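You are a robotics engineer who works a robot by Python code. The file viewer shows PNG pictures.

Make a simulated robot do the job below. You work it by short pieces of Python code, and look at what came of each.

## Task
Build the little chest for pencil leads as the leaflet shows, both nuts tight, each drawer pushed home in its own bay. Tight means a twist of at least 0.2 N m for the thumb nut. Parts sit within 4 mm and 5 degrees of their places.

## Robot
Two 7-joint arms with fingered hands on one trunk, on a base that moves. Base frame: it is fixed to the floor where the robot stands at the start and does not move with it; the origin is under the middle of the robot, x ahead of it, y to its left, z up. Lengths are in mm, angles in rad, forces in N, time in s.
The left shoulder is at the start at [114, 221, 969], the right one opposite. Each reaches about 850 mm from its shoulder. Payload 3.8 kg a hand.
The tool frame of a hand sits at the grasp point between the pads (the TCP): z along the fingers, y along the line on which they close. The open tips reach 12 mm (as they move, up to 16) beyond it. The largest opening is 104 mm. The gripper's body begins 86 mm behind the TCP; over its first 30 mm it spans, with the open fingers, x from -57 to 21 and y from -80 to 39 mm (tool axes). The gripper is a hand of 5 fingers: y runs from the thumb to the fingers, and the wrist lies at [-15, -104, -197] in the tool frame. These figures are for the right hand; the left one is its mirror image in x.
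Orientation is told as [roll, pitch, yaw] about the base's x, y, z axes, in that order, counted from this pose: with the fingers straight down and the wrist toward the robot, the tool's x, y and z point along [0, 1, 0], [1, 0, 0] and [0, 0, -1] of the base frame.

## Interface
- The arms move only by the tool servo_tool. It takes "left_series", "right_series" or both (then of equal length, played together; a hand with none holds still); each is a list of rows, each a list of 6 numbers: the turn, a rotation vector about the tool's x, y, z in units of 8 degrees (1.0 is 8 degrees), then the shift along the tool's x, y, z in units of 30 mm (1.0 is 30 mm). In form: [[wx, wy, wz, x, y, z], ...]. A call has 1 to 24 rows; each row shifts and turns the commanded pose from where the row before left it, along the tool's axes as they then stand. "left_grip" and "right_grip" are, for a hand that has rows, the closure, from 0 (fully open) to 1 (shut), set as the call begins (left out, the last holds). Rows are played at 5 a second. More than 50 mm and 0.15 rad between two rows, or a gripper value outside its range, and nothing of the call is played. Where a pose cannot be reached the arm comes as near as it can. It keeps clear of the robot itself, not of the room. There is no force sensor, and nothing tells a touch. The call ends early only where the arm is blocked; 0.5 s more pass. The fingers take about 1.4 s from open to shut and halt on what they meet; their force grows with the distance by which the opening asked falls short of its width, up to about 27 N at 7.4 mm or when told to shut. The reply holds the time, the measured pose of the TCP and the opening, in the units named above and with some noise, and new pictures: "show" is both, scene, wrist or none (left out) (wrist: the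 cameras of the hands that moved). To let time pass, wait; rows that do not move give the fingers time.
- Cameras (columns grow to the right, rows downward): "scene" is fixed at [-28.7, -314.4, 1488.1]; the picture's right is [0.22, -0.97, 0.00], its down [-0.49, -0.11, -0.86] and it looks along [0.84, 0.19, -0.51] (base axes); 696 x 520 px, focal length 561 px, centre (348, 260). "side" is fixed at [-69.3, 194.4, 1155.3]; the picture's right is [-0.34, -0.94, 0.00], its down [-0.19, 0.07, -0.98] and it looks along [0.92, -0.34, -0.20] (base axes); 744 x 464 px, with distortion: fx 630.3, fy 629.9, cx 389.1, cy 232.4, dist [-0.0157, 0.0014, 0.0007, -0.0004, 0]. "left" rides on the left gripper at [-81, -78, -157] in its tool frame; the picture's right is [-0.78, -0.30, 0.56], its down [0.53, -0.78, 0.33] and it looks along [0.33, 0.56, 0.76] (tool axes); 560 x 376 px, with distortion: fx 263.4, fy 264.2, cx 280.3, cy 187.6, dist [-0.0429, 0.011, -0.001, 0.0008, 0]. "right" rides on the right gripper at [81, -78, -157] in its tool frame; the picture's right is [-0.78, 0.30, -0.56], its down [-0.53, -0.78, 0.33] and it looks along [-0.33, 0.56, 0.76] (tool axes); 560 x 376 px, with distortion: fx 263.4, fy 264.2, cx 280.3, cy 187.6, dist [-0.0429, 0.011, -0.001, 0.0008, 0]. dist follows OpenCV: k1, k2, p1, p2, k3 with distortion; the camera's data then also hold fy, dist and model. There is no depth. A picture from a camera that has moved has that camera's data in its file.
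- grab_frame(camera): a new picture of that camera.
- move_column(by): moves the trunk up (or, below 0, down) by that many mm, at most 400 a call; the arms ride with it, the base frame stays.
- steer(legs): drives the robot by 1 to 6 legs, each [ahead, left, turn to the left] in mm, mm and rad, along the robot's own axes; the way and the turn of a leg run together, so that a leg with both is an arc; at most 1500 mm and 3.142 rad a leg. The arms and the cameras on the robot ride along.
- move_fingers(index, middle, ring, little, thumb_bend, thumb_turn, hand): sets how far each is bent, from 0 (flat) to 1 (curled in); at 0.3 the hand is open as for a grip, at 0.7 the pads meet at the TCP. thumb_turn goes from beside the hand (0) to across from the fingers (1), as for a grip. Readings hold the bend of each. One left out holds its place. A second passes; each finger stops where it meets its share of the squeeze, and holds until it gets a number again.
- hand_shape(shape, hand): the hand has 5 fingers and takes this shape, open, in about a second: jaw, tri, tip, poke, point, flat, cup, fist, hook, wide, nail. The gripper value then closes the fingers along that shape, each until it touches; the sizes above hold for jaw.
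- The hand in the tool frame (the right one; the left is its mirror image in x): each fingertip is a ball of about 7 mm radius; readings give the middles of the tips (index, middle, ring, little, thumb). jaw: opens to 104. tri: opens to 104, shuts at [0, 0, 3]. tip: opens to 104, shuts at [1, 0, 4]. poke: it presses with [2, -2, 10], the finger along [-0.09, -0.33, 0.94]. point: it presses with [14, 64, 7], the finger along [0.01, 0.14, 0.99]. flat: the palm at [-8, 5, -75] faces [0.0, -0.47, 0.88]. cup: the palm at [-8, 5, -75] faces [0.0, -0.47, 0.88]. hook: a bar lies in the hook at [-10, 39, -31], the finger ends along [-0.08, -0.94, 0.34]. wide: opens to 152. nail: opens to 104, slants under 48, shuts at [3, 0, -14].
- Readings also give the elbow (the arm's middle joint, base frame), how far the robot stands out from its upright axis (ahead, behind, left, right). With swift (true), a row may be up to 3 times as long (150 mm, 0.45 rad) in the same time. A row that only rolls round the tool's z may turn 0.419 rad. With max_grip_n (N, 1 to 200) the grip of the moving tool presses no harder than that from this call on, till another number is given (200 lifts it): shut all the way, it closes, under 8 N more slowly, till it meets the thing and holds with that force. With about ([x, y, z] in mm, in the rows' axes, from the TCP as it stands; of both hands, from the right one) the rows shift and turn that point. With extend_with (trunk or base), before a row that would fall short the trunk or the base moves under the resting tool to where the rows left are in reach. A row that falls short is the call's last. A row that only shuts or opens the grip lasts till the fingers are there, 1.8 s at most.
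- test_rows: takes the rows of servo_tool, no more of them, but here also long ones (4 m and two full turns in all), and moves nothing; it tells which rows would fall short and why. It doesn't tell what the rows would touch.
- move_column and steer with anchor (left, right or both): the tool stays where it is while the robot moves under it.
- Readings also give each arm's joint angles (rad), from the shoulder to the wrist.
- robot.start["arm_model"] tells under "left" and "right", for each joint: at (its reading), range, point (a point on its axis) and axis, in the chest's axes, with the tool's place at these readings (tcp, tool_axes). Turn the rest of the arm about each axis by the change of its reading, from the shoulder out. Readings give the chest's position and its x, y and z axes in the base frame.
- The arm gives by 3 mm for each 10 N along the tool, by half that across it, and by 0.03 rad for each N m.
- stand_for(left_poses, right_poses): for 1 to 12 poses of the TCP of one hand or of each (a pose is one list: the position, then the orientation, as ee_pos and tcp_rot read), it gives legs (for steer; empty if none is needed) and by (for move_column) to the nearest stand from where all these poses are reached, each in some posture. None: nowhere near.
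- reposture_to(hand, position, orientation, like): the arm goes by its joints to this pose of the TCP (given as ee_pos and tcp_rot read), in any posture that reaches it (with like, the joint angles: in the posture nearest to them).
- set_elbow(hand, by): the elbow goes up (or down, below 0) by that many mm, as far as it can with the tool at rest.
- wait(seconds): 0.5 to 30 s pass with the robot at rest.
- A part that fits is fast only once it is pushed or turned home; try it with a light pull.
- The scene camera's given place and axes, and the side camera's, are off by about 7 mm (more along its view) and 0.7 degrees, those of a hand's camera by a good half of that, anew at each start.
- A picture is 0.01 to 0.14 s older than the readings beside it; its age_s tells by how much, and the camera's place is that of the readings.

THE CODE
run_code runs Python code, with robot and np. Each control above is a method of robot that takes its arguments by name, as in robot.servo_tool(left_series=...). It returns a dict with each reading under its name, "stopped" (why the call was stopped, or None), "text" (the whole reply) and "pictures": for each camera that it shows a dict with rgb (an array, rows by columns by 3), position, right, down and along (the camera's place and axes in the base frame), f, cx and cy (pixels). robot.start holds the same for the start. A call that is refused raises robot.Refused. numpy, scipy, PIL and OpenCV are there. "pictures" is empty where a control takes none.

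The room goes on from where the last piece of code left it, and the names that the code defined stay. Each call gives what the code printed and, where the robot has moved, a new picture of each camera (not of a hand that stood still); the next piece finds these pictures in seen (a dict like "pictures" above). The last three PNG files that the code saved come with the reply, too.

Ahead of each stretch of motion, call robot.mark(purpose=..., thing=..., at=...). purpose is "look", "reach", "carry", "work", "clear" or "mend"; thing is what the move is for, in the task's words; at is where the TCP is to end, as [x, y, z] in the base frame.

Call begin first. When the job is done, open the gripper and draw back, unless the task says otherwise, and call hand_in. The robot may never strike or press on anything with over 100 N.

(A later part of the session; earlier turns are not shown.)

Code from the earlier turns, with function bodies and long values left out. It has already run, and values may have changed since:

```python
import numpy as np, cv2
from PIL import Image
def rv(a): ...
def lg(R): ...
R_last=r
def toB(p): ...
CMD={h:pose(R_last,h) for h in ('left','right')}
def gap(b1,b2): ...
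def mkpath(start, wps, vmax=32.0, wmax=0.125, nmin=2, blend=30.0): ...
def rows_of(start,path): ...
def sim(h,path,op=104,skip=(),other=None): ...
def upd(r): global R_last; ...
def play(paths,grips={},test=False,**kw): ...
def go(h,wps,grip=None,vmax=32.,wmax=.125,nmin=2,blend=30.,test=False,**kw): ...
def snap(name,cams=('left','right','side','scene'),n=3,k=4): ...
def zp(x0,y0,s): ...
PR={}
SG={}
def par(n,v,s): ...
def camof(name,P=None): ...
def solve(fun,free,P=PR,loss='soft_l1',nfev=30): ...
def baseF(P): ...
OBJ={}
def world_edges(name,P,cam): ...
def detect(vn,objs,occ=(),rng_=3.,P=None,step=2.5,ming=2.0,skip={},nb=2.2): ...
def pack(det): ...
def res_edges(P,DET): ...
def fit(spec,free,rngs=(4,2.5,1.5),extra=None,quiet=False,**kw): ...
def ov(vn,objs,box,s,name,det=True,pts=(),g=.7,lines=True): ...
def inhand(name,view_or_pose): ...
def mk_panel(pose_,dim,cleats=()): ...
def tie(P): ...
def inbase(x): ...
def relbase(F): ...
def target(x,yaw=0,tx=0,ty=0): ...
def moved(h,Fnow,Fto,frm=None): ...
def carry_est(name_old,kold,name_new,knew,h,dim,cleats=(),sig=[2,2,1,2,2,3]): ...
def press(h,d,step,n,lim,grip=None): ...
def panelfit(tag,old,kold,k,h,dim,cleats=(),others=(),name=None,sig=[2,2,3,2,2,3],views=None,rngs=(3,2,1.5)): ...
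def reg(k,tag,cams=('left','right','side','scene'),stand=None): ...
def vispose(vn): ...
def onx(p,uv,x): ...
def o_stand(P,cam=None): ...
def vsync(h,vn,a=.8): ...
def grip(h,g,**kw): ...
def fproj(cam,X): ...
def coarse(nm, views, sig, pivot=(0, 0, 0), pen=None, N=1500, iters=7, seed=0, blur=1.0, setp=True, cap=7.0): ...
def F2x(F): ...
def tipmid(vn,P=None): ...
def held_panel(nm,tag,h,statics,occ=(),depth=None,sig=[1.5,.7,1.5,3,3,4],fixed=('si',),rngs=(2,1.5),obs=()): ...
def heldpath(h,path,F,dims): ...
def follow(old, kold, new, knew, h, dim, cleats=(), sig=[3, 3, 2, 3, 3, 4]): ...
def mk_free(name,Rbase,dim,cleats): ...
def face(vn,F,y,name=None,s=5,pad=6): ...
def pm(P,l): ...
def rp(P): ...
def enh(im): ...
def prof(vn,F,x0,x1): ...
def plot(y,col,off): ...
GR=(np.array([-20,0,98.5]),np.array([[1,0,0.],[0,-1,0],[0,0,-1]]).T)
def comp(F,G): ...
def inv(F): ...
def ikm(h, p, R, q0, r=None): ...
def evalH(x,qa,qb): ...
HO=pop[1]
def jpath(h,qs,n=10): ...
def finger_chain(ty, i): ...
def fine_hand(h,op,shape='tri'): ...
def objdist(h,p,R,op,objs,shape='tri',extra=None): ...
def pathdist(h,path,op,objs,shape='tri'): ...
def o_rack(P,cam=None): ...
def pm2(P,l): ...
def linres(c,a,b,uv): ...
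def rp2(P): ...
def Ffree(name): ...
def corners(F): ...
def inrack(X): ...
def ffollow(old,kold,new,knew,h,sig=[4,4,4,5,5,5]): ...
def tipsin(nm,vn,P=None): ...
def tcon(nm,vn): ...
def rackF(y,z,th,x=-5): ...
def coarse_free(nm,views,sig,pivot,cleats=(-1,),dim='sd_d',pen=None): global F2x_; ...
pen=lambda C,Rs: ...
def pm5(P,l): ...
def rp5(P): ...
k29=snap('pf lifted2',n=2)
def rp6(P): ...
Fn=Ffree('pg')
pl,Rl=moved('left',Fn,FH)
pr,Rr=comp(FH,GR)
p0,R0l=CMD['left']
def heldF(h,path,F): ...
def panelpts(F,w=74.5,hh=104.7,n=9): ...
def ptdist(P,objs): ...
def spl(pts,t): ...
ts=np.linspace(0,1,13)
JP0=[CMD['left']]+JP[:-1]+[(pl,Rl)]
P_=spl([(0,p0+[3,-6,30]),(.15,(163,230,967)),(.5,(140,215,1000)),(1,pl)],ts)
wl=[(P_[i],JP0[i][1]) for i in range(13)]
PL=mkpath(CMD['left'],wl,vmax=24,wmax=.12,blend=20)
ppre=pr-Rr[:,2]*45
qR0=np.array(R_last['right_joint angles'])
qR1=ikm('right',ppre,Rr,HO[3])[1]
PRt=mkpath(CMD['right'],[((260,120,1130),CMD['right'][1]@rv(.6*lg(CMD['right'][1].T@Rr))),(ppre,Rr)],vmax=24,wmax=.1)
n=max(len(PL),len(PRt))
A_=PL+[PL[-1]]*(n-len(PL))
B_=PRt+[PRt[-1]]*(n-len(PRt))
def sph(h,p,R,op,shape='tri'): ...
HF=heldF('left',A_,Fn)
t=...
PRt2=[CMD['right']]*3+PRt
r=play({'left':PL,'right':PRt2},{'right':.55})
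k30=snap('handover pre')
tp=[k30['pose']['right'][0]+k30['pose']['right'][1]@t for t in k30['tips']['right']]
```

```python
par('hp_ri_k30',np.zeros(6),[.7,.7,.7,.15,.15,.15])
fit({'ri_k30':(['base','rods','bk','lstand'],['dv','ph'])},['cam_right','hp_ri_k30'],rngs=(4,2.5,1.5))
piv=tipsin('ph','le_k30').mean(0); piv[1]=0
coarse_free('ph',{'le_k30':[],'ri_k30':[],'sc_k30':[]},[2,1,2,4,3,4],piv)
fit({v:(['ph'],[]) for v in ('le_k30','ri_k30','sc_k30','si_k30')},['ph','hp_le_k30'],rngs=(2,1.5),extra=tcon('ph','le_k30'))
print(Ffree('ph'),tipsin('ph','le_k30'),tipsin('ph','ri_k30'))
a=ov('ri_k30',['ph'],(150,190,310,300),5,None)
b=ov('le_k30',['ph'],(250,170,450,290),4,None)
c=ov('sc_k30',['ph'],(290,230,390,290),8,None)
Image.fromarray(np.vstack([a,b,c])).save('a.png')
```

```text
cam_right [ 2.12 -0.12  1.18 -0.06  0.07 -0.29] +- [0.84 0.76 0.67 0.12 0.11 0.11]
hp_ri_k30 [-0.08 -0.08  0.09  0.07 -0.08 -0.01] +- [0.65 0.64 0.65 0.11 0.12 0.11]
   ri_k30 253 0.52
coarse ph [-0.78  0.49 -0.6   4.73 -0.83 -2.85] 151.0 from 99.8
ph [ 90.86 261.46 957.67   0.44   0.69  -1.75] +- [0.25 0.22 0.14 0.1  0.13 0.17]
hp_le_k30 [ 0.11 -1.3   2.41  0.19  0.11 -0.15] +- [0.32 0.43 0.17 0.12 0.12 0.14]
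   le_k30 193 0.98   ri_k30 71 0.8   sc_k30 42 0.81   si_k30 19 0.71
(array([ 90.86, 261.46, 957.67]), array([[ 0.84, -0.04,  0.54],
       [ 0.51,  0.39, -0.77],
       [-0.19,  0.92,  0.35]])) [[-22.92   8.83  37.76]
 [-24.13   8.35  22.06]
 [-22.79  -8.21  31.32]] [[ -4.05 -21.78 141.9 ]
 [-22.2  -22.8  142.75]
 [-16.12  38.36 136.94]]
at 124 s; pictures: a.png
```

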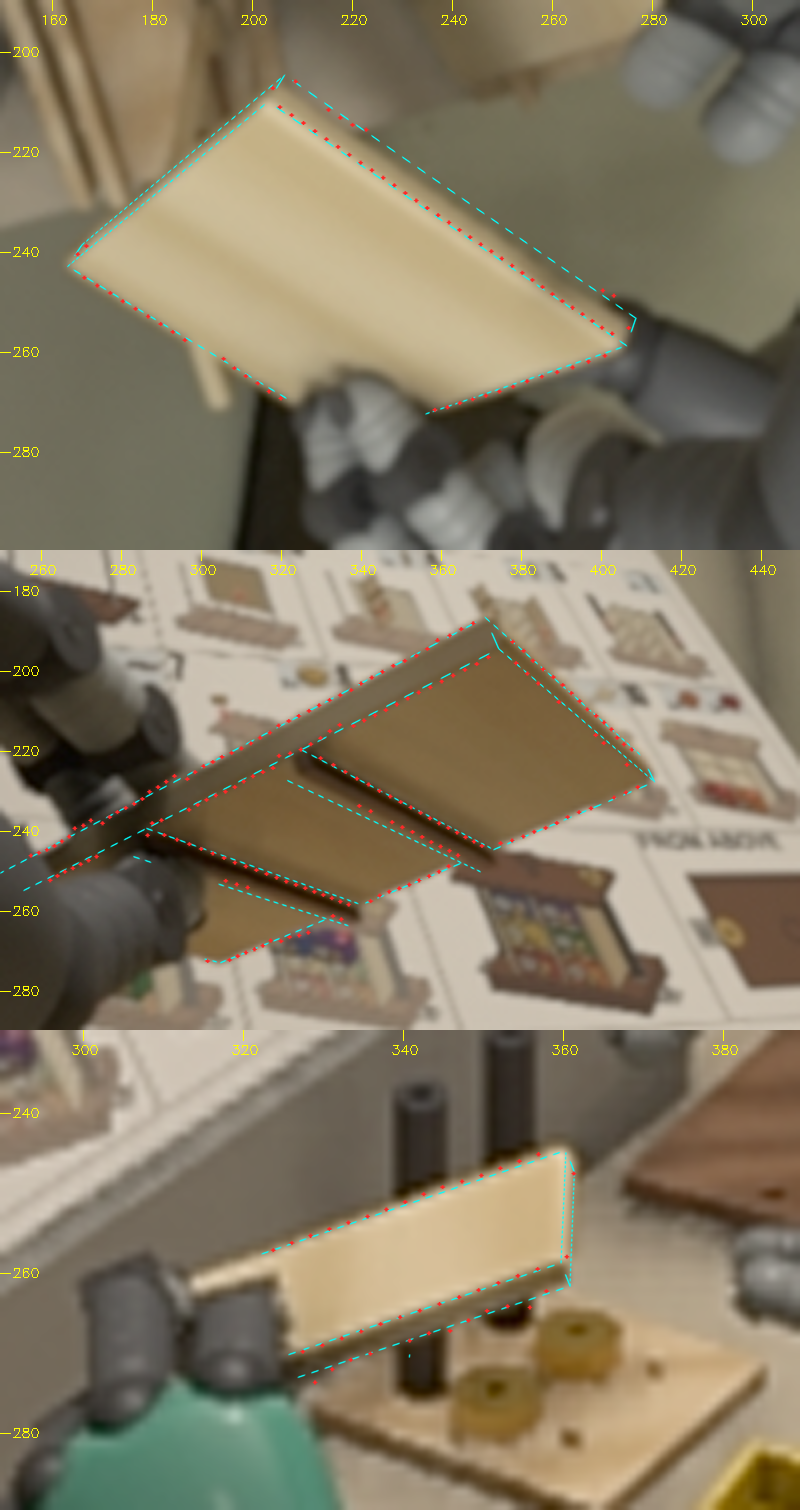

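```python
vsync('right','ri_k30',.7)
Fh=Ffree('ph'); pr,Rr=comp(Fh,(np.array([-19.,0,97.5]),GR[1]))
PRt=mkpath(CMD['right'],[(pr-Rr[:,2]*24,Rr),(pr,Rr)],vmax=12,wmax=.06,blend=8)
Lb=sph('left',*CMD['left'],5)
print(len(PRt),[round(gap(Lb,sph('right',*b,28))) for b in PRt],[round(gap((panelpts(Fh,n=25),np.full(25*28,2.8)),sph('right',*b,28))) for b in PRt])
robot.mark(purpose='mend',thing='side panel',at=toB(pr))
r=play({'right':PRt},{'right':.72})
k31=snap('handover at'); reg(k31,'k31')
par('ph2',np.r_[Fh[0],0,0,0],[1.5,1.5,1.5,1.5,1.5,1.5]); OBJ['ph2']=mk_free('ph2',Fh[1],'sd_d',(-1,))
tp=[k31['pose']['right'][0]+k31['pose']['right'][1]@t for t in k31['tips']['right'][[0,1,4]]]
print(tipsin('ph2','ri_k31'))
a=ov('ri_k31',['ph2'],(160,170,360,320),4,None,pts=[np.r_[t,7] for t in tp])
b=ov('le_k31',['ph2'],(270,140,470,290),4,None,pts=[np.r_[t,7] for t in tp])
Image.fromarray(np.vstack([a,b])).save('a.png')
```

```text
6 [85, 77, 67, 56, 49, 45] [25, 18, 14, 11, 11, 11]
right t 126.1 pos [127.08 176.37 994.9 ] err [-0.56 -0.73 -0.15] rot err deg [ 0.01 -0.23  0.07] w 29.6 q [1.977, 0.888, -1.62, 2.087, -1.606, 1.052, 0.716] elbow [ 505.14 -100.67 1144.6 ] chest [  67.39 -321.88 1110.8 ]  
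[[-10.55 -21.42  93.89]
 [-28.35 -21.49  93.89]
 [-20.03  22.84  95.14]]
at 128 s; pictures: scene, right, side, a.png
```

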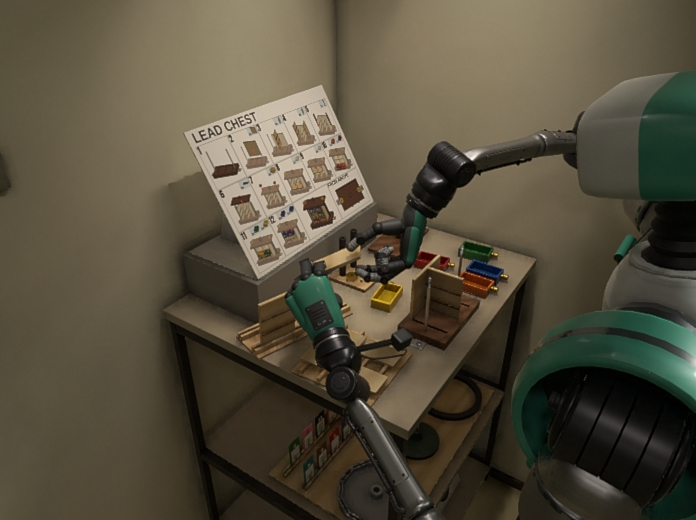

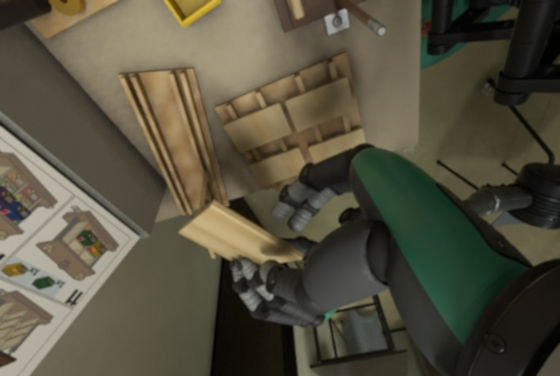

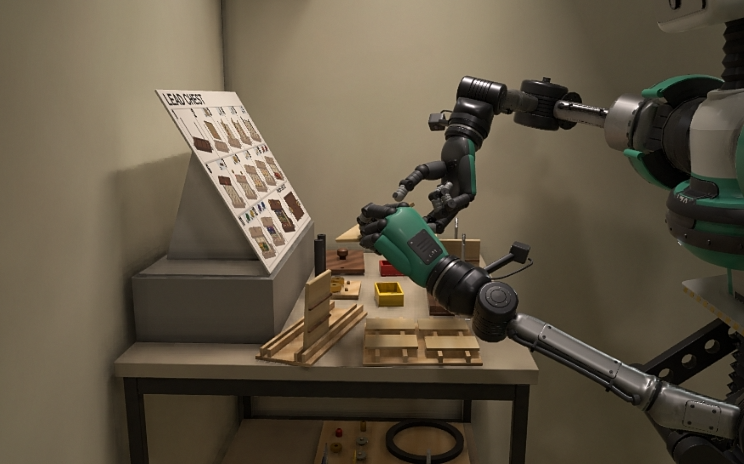

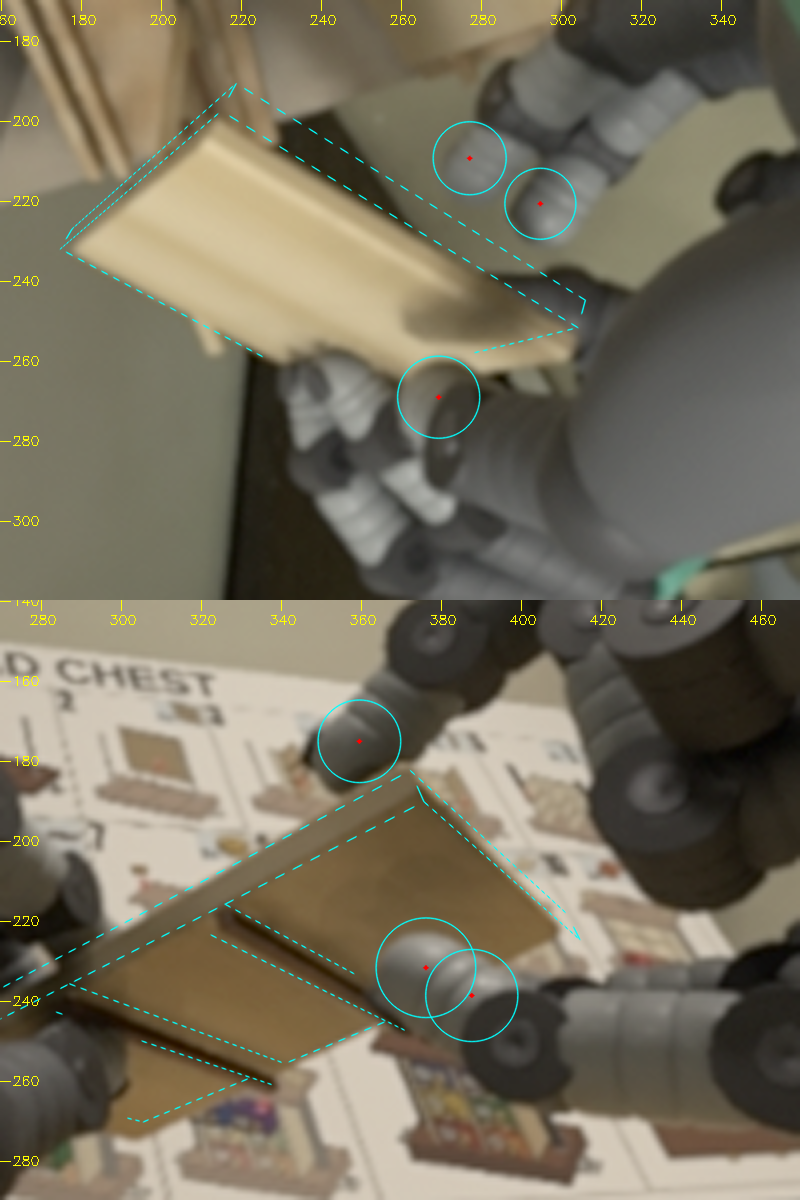

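```python
ffollow('pg',k29,'ph',k30,'left')
for v in ('le_k30','le_k31'): par('hp_'+v,np.zeros(6),[.7,.7,.7,.15,.15,.15])
coarse_free('ph',{'le_k30':[],'le_k31':[]},[2,1,2,4,3,4],piv)
fit({v:(['ph'],[]) for v in ('le_k30',)},['ph'],rngs=(2,1.5),extra=tcon('ph','le_k30'))
a=ov('ri_k30',['ph'],(150,190,310,300),5,None)
b=ov('ri_k31',['ph'],(160,180,320,290),5,None)
c=ov('sc_k30',['ph'],(290,230,390,290),8,None)
Image.fromarray(np.vstack([a,b,c])).save('a.png')
print(Ffree('ph'),tipsin('ph','le_k30'),tipsin('ph','ri_k31'))
```

```text
coarse ph [-0.71  0.34 -0.18  3.63 -0.31 -3.31] 140.4 from 98.9
ph [ 87.54 257.14 954.5    1.17   0.2   -0.43] +- [0.39 0.49 0.14 0.16 0.12 0.24]
   le_k30 194 0.91
(array([ 87.54, 257.14, 954.5 ]), array([[ 0.83, -0.06,  0.56],
       [ 0.53,  0.4 , -0.75],
       [-0.18,  0.92,  0.36]])) [[-18.22  11.25  35.17]
 [-19.07  11.    19.44]
 [-18.16  -5.7   28.5 ]] [[ -8.73 -18.49  92.98]
 [-26.53 -18.31  92.53]
 [-17.65  25.87  94.78]]
at 128 s; pictures: a.png
```

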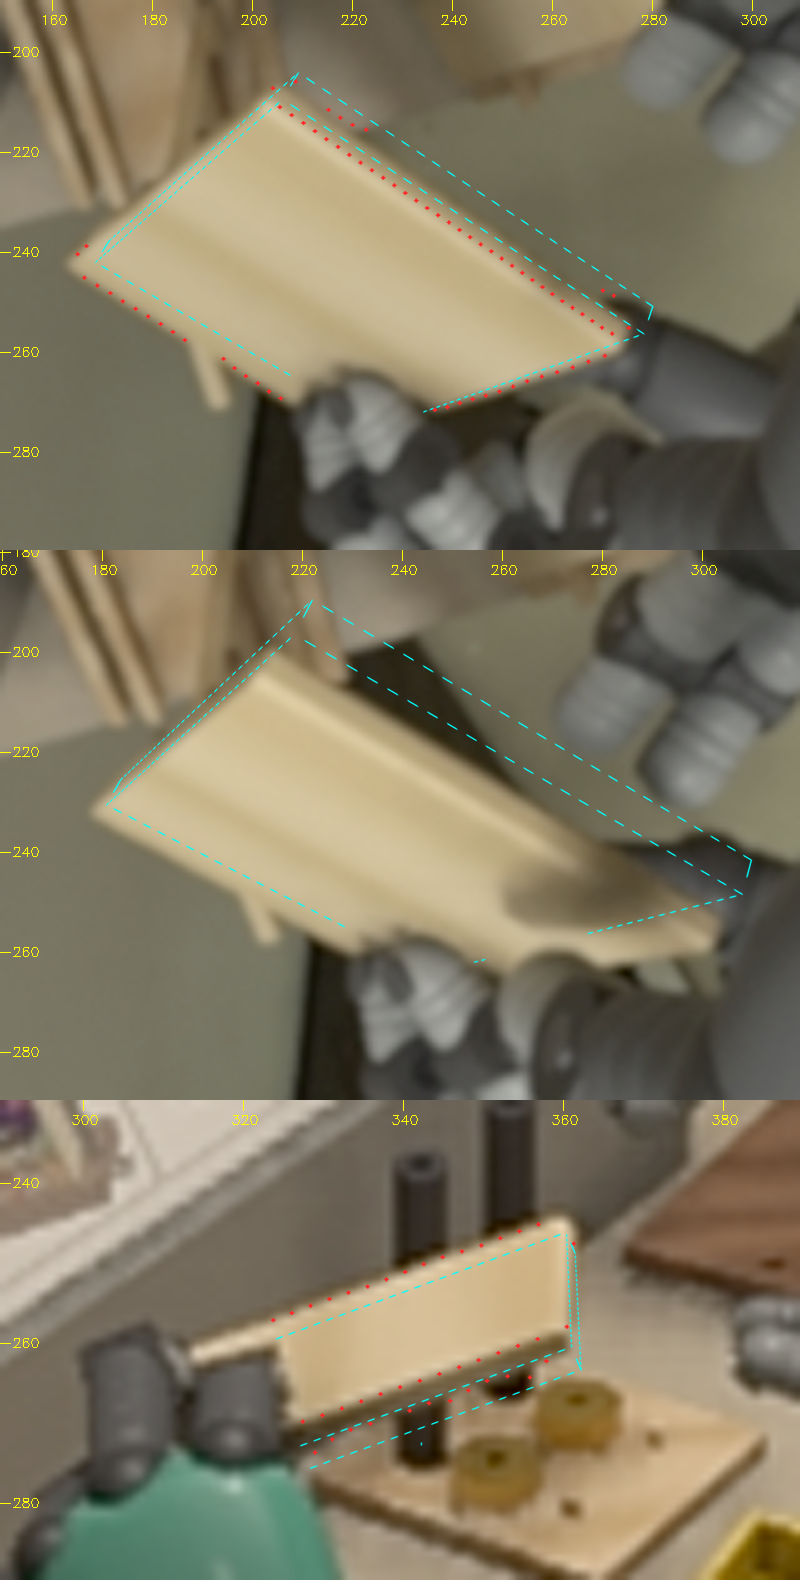

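```python
z30=zp(150,190,5); z31=zp(160,180,5); zc=zp(290,230,8); zl=zp(240,80,4)
PP={'ri_k30':[((37.2,2.75,0),z30(68,263)),((37.2,2.75,104.7),z30(265,112)),((37.2,-2.75,104.7),z30(283,90)),((-37.2,2.75,104.7),z30(620,347))],
'ri_k31':[((37.2,2.75,0),z31(92,260)),((37.2,2.75,104.7),z31(258,132)),((37.2,-2.75,104.7),z31(276,103)),((-37.2,2.75,104.7),z31(705,397)),((-37.2,-2.75,104.7),z31(720,368))],
'sc_k30':[((37.2,2.75,104.7),zc(570,118)),((-37.2,2.75,104.7),zc(567,235)),((-37.2,-2.75,104.7),zc(570,260))],
'le_k30':[((37.2,-2.75,104.7),zl(692,590)),((37.2,-2.75,0),zl(262,772))]}
def rpts(nm,PP,sg=1.):
    def f(P):
        F=OBJ[nm](P,None)[0]; r=[]
        for vn,pp in PP.items():
            c=camof(vn,P)
            for X,uv in pp: r+=list((fproj(c,F[0]+F[1]@np.array(X,float))-uv)/sg)
        return np.array(r)
    return f
par('ph',PR['ph'],[6,6,6,6,6,6]); par('hp_ri_k31',np.zeros(6),[.7,.7,.7,.15,.15,.15])
fit({'ri_k31':(['base','rods','lstand'],['bk','dv','ph'])},['hp_ri_k31'],rngs=(4,2.5))
f=rpts('ph',PP); solve(lambda P:np.r_[f(P),tcon('ph','le_k30')(P)],['ph']); print(np.round(f(PR),1),Ffree('ph'),tipsin('ph','le_k30'),tipsin('ph','ri_k31'))
fit({v:(['ph'],[]) for v in ('le_k30','ri_k30','ri_k31','sc_k30','si_k30')},['ph','hp_le_k30'],rngs=(1.5,1.2),extra=lambda P:np.r_[f(P),tcon('ph','le_k30')(P)])
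print(Ffree('ph'),tipsin('ph','le_k30'),tipsin('ph','ri_k31'))
a=ov('le_k30',['ph'],(250,170,450,290),4,None)
b=ov('ri_k31',['ph'],(160,180,320,290),5,None)
c=ov('sc_k30',['ph'],(290,230,390,290),8,None)
Image.fromarray(np.vstack([a,b,c])).save('a.png')
```

```text
hp_ri_k31 [ 1.69  0.79 -1.09  0.13 -0.06 -0.02] +- [0.27 0.26 0.32 0.1  0.1  0.05]
   ri_k31 137 0.69
[ 0.7 -0.8 -1.5  1.1 -1.7 -0.  -0.3  1.9 -0.8  0.   3.7 -2.1  3.9 -3.5  3.5 -2.7  2.5 -3.9 -1.8 -0.7 -2.  -0.9 -1.1 -1.2 -1.2 -5.  -0.2 -0. ] (array([ 90.31, 261.42, 954.91]), array([[ 0.84, -0.07,  0.54],
       [ 0.51,  0.42, -0.75],
       [-0.18,  0.9 ,  0.39]])) [[-21.77   8.24  37.48]
 [-23.04   8.41  21.78]
 [-21.83  -8.52  30.35]] [[ -8.6  -23.76  94.06]
 [-26.4  -23.69  94.07]
 [-17.71  20.47  97.36]]
ph [ 90.7  261.76 955.83   0.35  -0.64  -1.95] +- [0.2  0.19 0.14 0.09 0.12 0.13]
hp_le_k30 [-0.1   0.47  0.96  0.08 -0.02 -0.01] +- [0.3  0.39 0.17 0.12 0.13 0.13]
   le_k30 101 0.88   ri_k30 70 0.57   ri_k31 47 0.84   sc_k30 38 0.6   si_k30 18 0.84
(array([ 90.7 , 261.76, 955.83]), array([[ 0.84, -0.06,  0.54],
       [ 0.51,  0.41, -0.76],
       [-0.18,  0.91,  0.38]])) [[-22.06   8.75  37.1 ]
 [-23.36   8.74  21.4 ]
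 [-22.06  -8.1   30.16]] [[ -8.61 -23.58  94.07]
 [-26.41 -23.55  94.13]
 [-17.84  20.67  96.85]]
at 128 s; pictures: a.png
```

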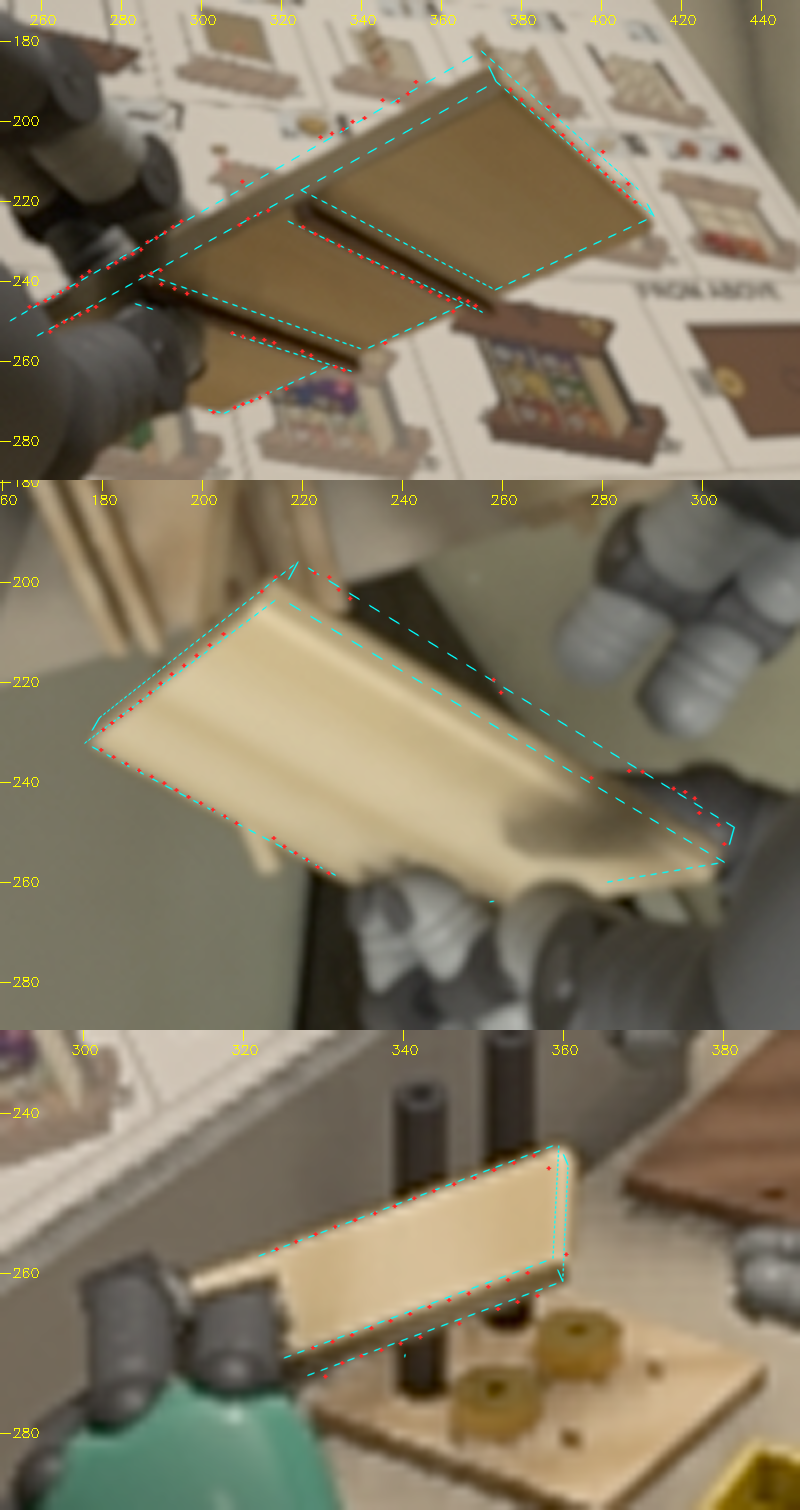

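```python
F=Ffree('ph'); par('ph3',np.r_[F[0],0,0,0],[3,3,3,1.5,1.5,1.5]); OBJ['ph3']=mk_free('ph3',F[1],'sd_d',(-1,))
f=rpts('ph3',{'ri_k31':PP['ri_k31']}); solve(f,['ph3']); print(np.round(f(PR),1),PR['ph3'],tipsin('ph3','ri_k31'))
fit({'ri_k31':(['ph3'],[])},['ph3'],rngs=(1.5,1.2),extra=f); print(tipsin('ph3','ri_k31'))
b=ov('ri_k31',['ph3'],(160,180,320,290),7,'a.png')
print(vispose('ri_k31')[0]-CMD['right'][0],k31['pose']['right'][0]-CMD['right'][0],k30['pose']['left'][0]-CMD['left'][0],k31['pose']['left'][0]-CMD['left'][0])
```

```text
[-0.6  0.3 -0.1  0.5  0.3 -0.8  0.5  0.6 -0.3 -0.6] [ 89.02 262.32 954.54  -2.01  -0.2    0.99] [[ -9.03 -26.1   94.9 ]
 [-26.83 -26.25  94.67]
 [-18.75  17.93  99.04]]
ph3 [ 90.16 262.21 955.15  -2.06  -0.58   0.9 ] +- [0.55 0.43 0.4  0.14 0.25 0.24]
   ri_k31 98 0.52
[[ -9.5  -26.83  93.9 ]
 [-27.3  -26.91  93.74]
 [-19.04  17.23  98.24]]
[ 1.19 -0.02 -1.04] [-0.5  -0.81  0.05] [-0.91 -0.02  0.37] [-0.91 -0.02  0.37]
at 128 s; pictures: a.png
```

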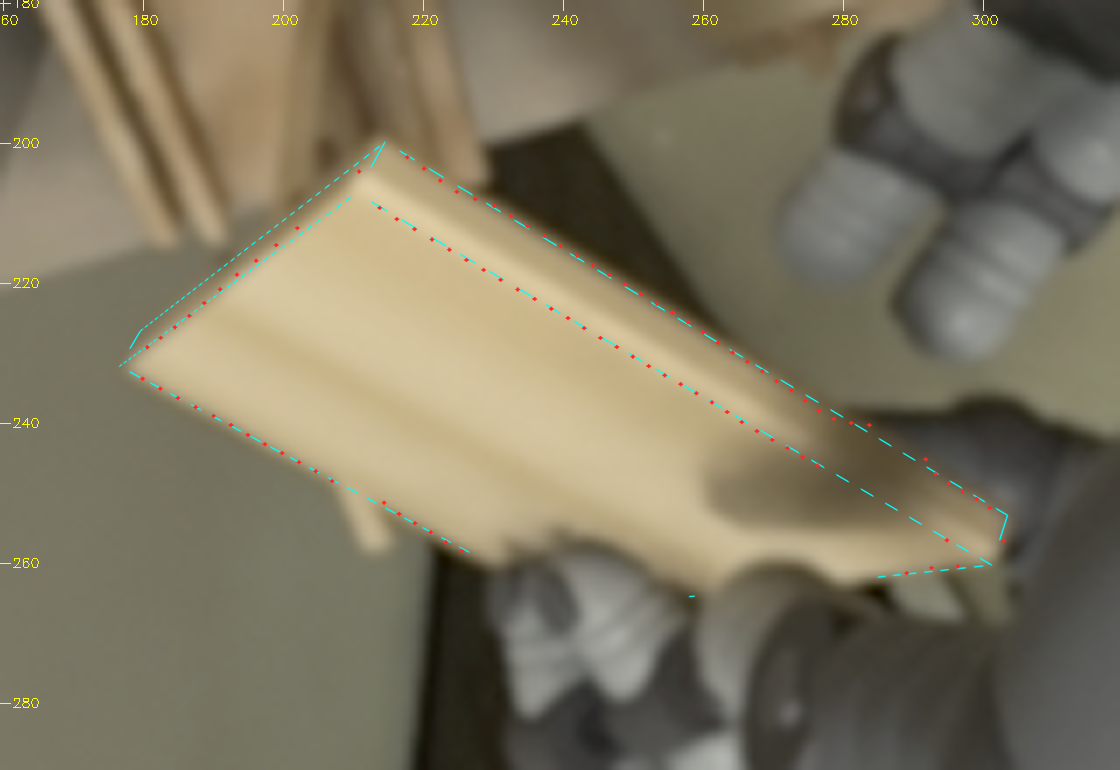

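```python
pv,Rv=vispose('ri_k31'); tp=[np.r_[pv+Rv@t,7] for t in k31['tips']['right'][[0,1,4]]]
a=ov('sc_k31',['ph'],(310,220,400,290),9,None,pts=tp,det=False)
b=ov('sc_k31',['ph3'],(310,220,400,290),9,None,pts=tp,det=False)
Image.fromarray(np.vstack([a,b])).save('a.png')
a=ov('le_k31',['ph'],(300,150,440,270),6,None,pts=tp,det=False)
b=ov('le_k31',['ph3'],(300,150,440,270),6,None,pts=tp,det=False)
Image.fromarray(np.hstack([a,b])).save('b.png')
```

```text
at 128 s; pictures: a.png, b.png
```

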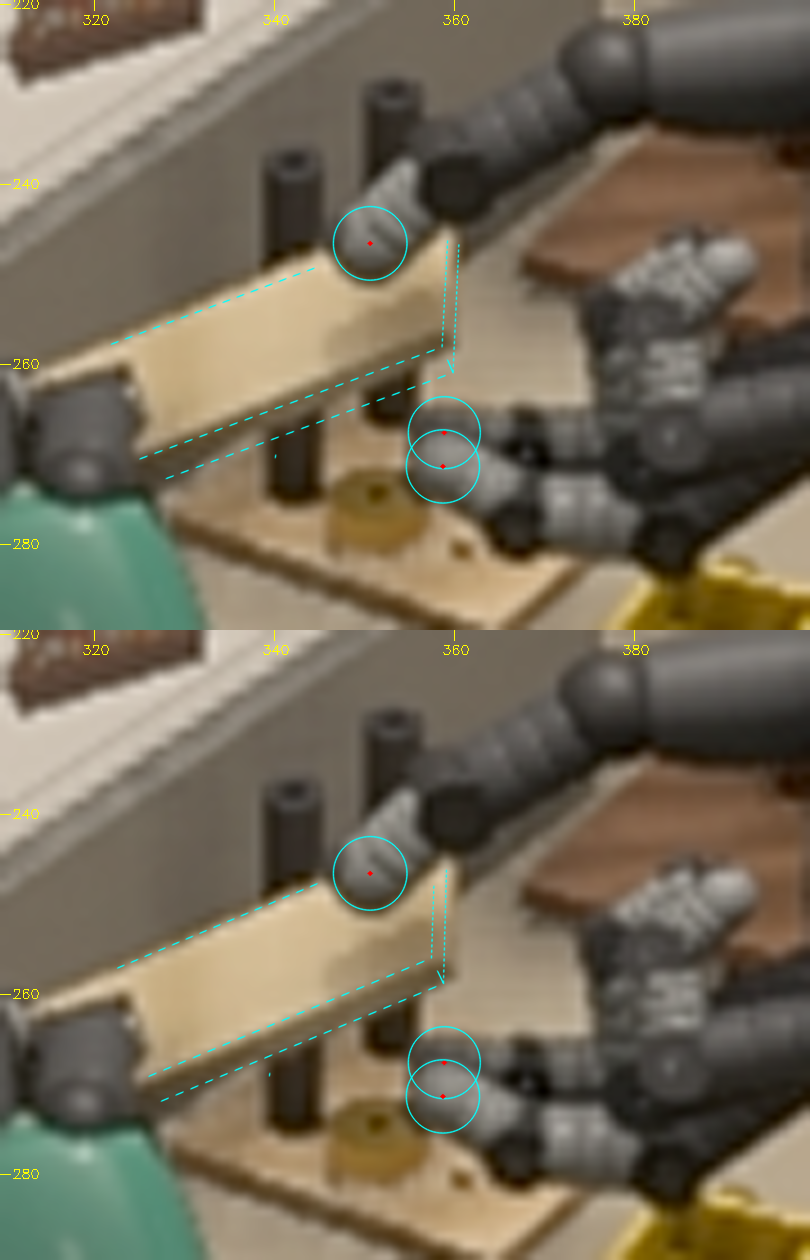

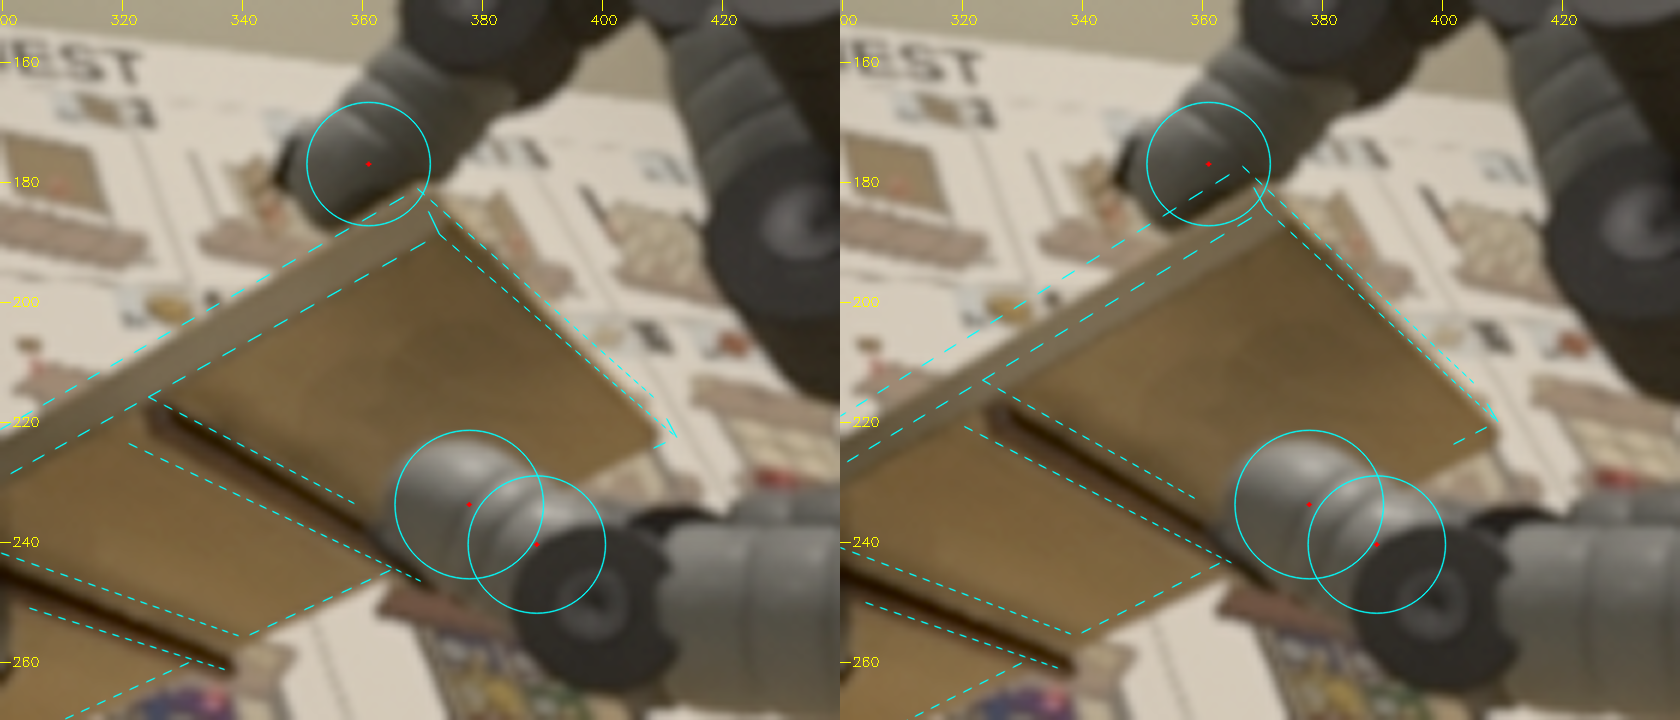

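```python
F=Ffree('ph3'); par('ph3',np.r_[F[0],0,0,0],[3,3,3,3,3,3]); OBJ['ph3']=mk_free('ph3',F[1],'sd_d',(-1,))
zl=zp(300,150,6)
f=rpts('ph3',{'ri_k31':PP['ri_k31'],'le_k31':[((-37.2,2.75,104.7),zl(422,181)),((37.2,-2.75,104.7),zl(657,443))]})
solve(lambda P:np.r_[f(P),tcon('ph3','le_k31')(P)],['ph3','hp_le_k31'])
fit({v:(['ph3'],[]) for v in ('le_k31','ri_k31','sc_k31')},['ph3','hp_le_k31'],rngs=(2,1.2),extra=lambda P:np.r_[f(P),tcon('ph3','le_k31')(P)])
print(tipsin('ph3','ri_k31'),tipsin('ph3','le_k31'))
a=ov('le_k31',['ph3'],(250,170,450,290),4,None)
b=ov('ri_k31',['ph3'],(160,180,320,290),5,None)
c=ov('sc_k31',['ph3'],(290,230,390,290),8,None)
Image.fromarray(np.vstack([a,b,c])).save('a.png')
```

```text
ph3 [ 89.84 262.22 954.99   0.03   0.07   0.19] +- [0.29 0.26 0.21 0.09 0.14 0.16]
hp_le_k31 [-0.97  0.6   1.61 -0.1  -0.04 -0.04] +- [0.33 0.4  0.23 0.11 0.13 0.13]
   le_k31 159 0.83   ri_k31 98 0.5   sc_k31 31 0.58
[[ -9.61 -26.67  94.12]
 [-27.41 -26.74  93.9 ]
 [-19.13  17.39  98.41]] [[-23.05   8.49  38.97]
 [-24.49   8.78  20.69]
 [-24.64  -7.2   30.53]]
at 128 s; pictures: a.png
```

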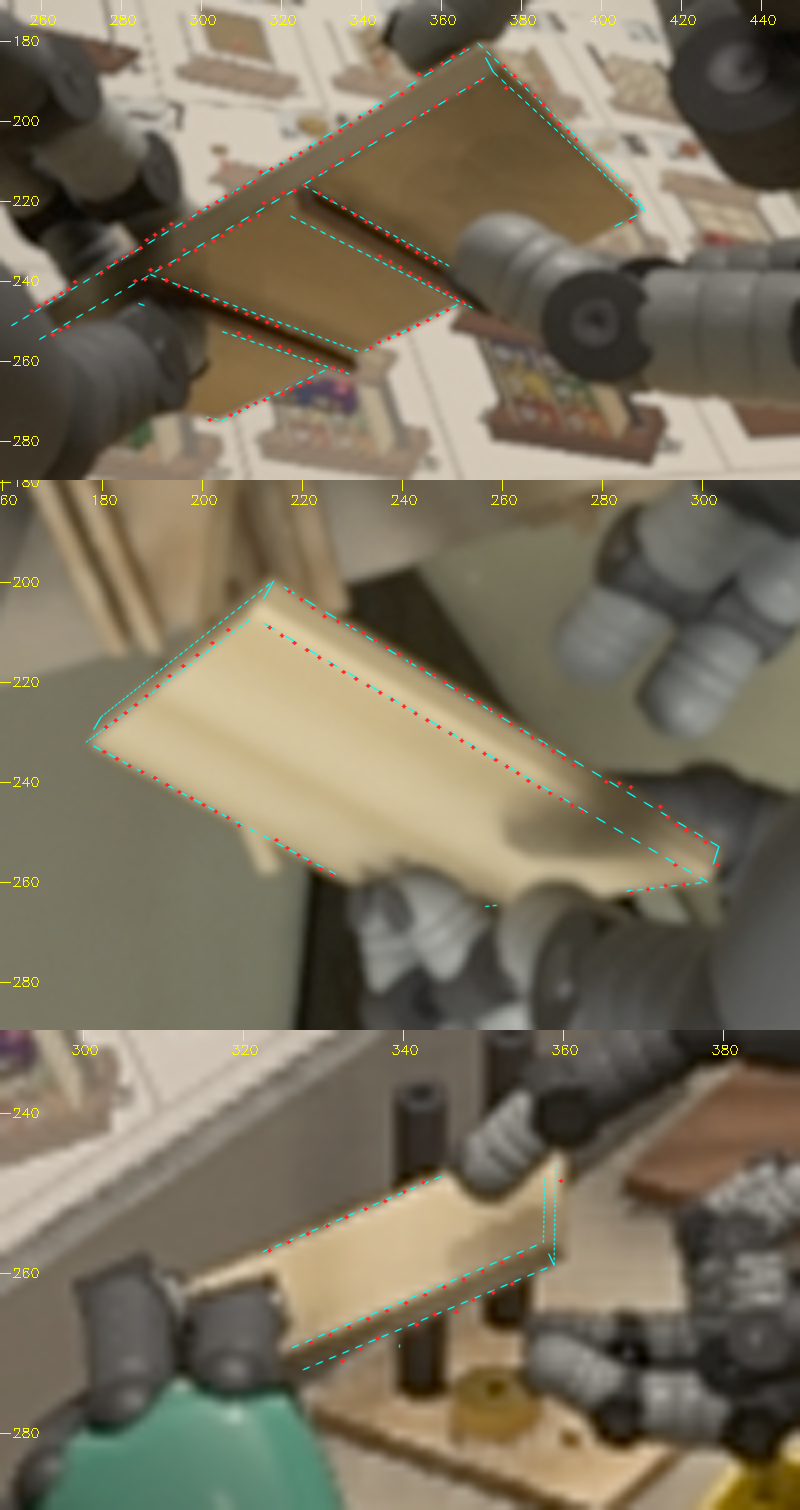

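```python
vsync('right','ri_k31',1.)
pr,Rr=comp(Ffree('ph3'),(np.array([-19.5,0,97.]),GR[1]))
r=go('right',[(pr,Rr)],grip=.85,nmin=2)
r=grip('right',1.0,max_grip_n=10)
k32=snap('both hold'); reg(k32,'k32'); print(k32['tips'])
a=ov('le_k32',['ph3'],(250,170,450,290),4,None)
b=ov('ri_k32',['ph3'],(160,180,320,290),5,None)
Image.fromarray(np.vstack([a,b])).save('a.png')
```

```text
right t 128.5 pos [125.93 182.03 998.3 ] err [-0.66  0.82 -0.01] rot err deg [-0.02  0.08  0.1 ] w 19.6 q [1.988, 0.84, -1.6, 2.009, -1.51, 1.119, 0.649] elbow [ 498.48  -89.71 1149.1 ] chest [  67.49 -321.85 1110.8 ]  
grip 0.9 [ 9.2  6.6  5.2 -8.8  6.3  4.   0.  -9.9  2.7] 
{'left': array([[ -9.4,   6.6,   4.5],
       [  9.2,   7.4,   4. ],
       [ 24.8,  -4.4, -66.2],
       [ 36.8,  -4.1, -71.5],
       [  0.2,  -8.9,   1.7]]), 'right': array([[  9.2,   6.6,   5.2],
       [ -8.8,   6.3,   4. ],
       [-24.8,  -3.8, -65.3],
       [-37. ,  -4.8, -69.9],
       [  0. ,  -9.9,   2.7]])}
at 131 s; pictures: scene, right, side, a.png
```

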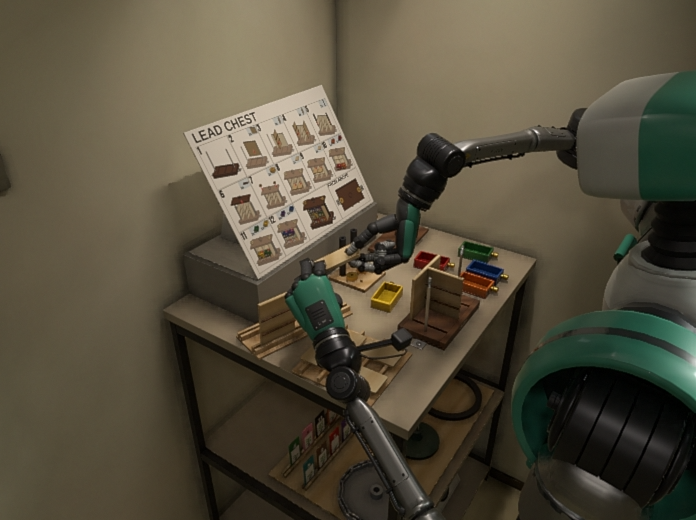

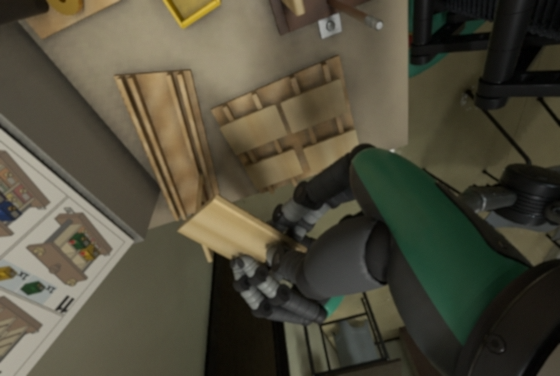

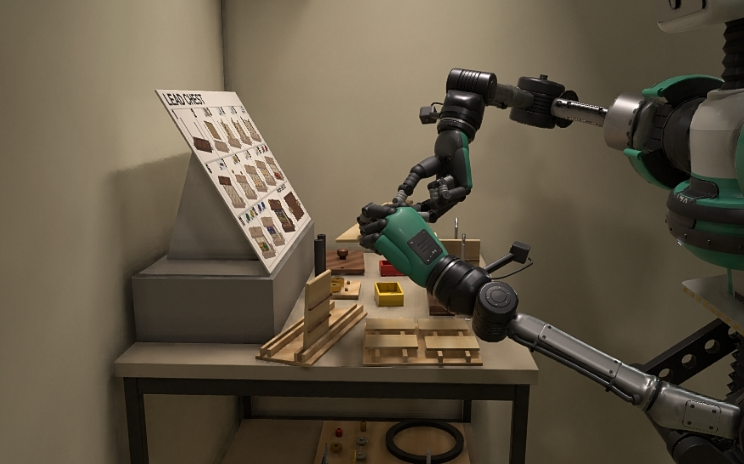

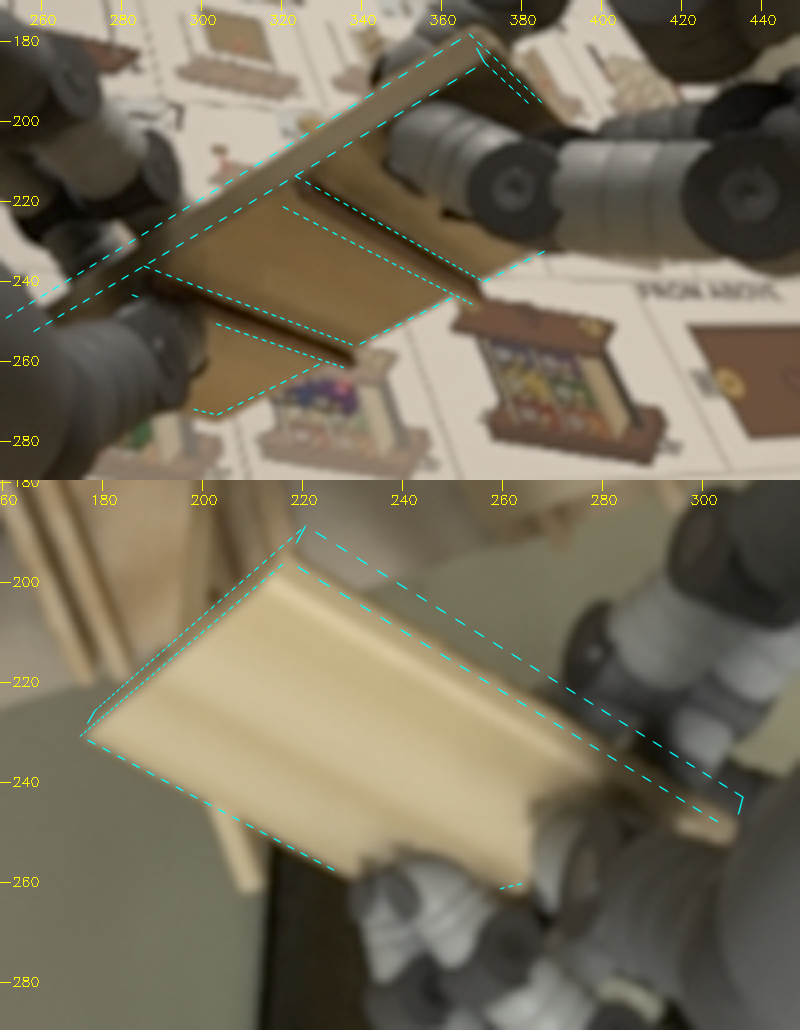

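```python
F=Ffree('ph3'); par('ph4',np.r_[F[0],0,0,0],[3,3,3,3,3,3]); OBJ['ph4']=mk_free('ph4',F[1],'sd_d',(-1,))
fit({'ri_k32':(['base','rods','lstand'],['bk','dv','ph4'])},['hp_ri_k32'],rngs=(4,2.5))
PR['hp_le_k32']=PR['hp_le_k31'].copy()
coarse_free('ph4',{'le_k32':[],'ri_k32':[],'sc_k32':[]},[1.5,1,1.5,2,1.5,1.5],piv)
fit({v:(['ph4'],[]) for v in ('le_k32','ri_k32','sc_k32')},['ph4','hp_le_k32'],rngs=(2,1.2),extra=lambda P:np.r_[tcon('ph4','ri_k32')(P),tcon('ph4','le_k32')(P)])
print(tipsin('ph4','ri_k32'))
a=ov('le_k32',['ph4'],(250,170,450,290),4,None); b=ov('ri_k32',['ph4'],(160,180,320,290),5,None); Image.fromarray(np.vstack([a,b])).save('a.png')
vsync('right','ri_k32',.7); F4=Ffree('ph4')
Ft=target((-52.2,-7,16),90); pt,Rt=moved('right',F4,Ft); print(pt,Rt,ikm('right',pt,Rt,R_last['right_joint angles']))
Rm=CMD['right'][1]@rv(.7*lg(CMD['right'][1].T@Rt))
PRt=mkpath(CMD['right'],[(CMD['right'][0]+[30,-22,30],CMD['right'][1]@rv(.2*lg(CMD['right'][1].T@Rt))),((225,70,1062),Rm),(pt+[0,0,118],Rt),(pt,Rt)],vmax=22,wmax=.1,blend=25)
print(len(PRt),sim('right',PRt,op=5,skip=('rodL',)))
for F in heldF('right',PRt,F4): print(F[0].round(),ptdist(panelpts(F),['p1','bk','dv','rods']),end=' | ')
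t=play({'right':PRt},test=True)
```

```text
hp_ri_k32 [ 0.33  0.32  0.49 -0.13 -0.06 -0.16] +- [0.27 0.32 0.32 0.11 0.1  0.05]
   ri_k32 141 0.68
coarse ph4 [-0.76  0.02  0.52 -3.22  1.3   0.96] 141.1 from 100.4
ph4 [ 87.29 262.07 954.07   0.27   0.51  -0.72] +- [0.32 0.3  0.26 0.11 0.15 0.19]
hp_le_k32 [-2.72  1.18  1.31 -0.06 -0.06 -0.03] +- [0.36 0.47 0.29 0.12 0.13 0.14]
   le_k32 157 0.85   ri_k32 97 0.41   sc_k32 29 0.4
[[ -9.45  -8.73  92.21]
 [-27.46  -8.29  93.14]
 [-18.52   7.75  95.25]]
[241.69  56.41 931.68] [[ 0.02  1.   -0.04]
 [ 1.   -0.02  0.02]
 [ 0.02 -0.04 -1.  ]] (0.028284592707080503, array([ 2.13,  0.65, -1.84,  2.09, -1.49,  1.98, -0.22]))
23 ({}, np.float64(0.0), array([ 2.32,  0.59, -2.03,  2.09, -1.39,  1.83, -0.25]))
[ 91. 257. 956.] {'p1': 48.1, 'bk': 134.1, 'dv': 166.5, 'rods': 141.7} | [ 98. 248. 961.] {'p1': 58.4, 'bk': 136.4, 'dv': 166.1, 'rods': 139.4} | [107. 236. 965.] {'p1': 70.7, 'bk': 140.0, 'dv': 166.8, 'rods': 137.2} | [116. 224. 968.] {'p1': 83.4, 'bk': 141.2, 'dv': 166.9, 'rods': 133.7} | [125. 209. 969.] {'p1': 96.2, 'bk': 137.3, 'dv': 165.6, 'rods': 128.4} | [135. 193. 969.] {'p1': 109.5, 'bk': 129.4, 'dv': 161.4, 'rods': 119.8} | [145. 178. 969.] {'p1': 123.5, 'bk': 119.2, 'dv': 154.8, 'rods': 108.5} | [155. 162. 969.] {'p1': 138.4, 'bk': 107.0, 'dv': 145.9, 'rods': 95.3} | [167. 146. 969.] {'p1': 154.1, 'bk': 93.6, 'dv': 135.0, 'rods': 80.5} | [178. 131. 970.] {'p1': 170.4, 'bk': 82.1, 'dv': 122.5, 'rods': 64.2} | [190. 116. 971.] {'p1': 186.3, 'bk': 72.7, 'dv': 110.8, 'rods': 49.2} | [201. 104. 969.] {'p1': 198.7, 'bk': 65.5, 'dv': 100.8, 'rods': 37.6} | [210.  96. 966.] {'p1': 207.2, 'bk': 58.5, 'dv': 91.9, 'rods': 28.8} | [218.  89. 961.] {'p1': 213.9, 'bk': 51.7, 'dv': 83.5, 'rods': 21.9} | [226.  83. 957.] {'p1': 221.0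, 'bk': 45.7, 'dv': 75.3, 'rods': 18.3} | [234.  78. 951.] {'p1': 226.8, 'bk': 38.1, 'dv': 66.6, 'rods': 16.6} | [238.  76. 938.] {'p1': 228.9, 'bk': 25.1, 'dv': 56.5, 'rods': 16.1} | [239.  75. 919.] {'p1': 228.4, 'bk': 6.8, 'dv': 49.6, 'rods': 17.1} | [239.  75. 897.] {'p1': 228.3, 'bk': 3.9, 'dv': 49.2, 'rods': 17.1} | [239.  75. 876.] {'p1': 227.5, 'bk': 4.0, 'dv': 45.6, 'rods': 17.1} | [239.  75. 855.] {'p1': 227.5, 'bk': 3.9, 'dv': 45.6, 'rods': 17.1} | [239.  75. 841.] {'p1': 227.5, 'bk': 3.9, 'dv': 45.6, 'rods': 17.1} | [239.  75. 834.] {'p1': 227.5, 'bk': 3.9, 'dv': 45.6, 'rods': 17.1} | every row is in reach
right fingertips at the last pose, as now bent (base frame): [[857.0, -295.0, 926.0], [851.0, -310.0, 927.0], [838.0, -325.0, 996.0], [833.0, -336.0, 1001.0], [839.0, -297.0, 929.0]]
at 131 s; pictures: scene, side, a.png
```

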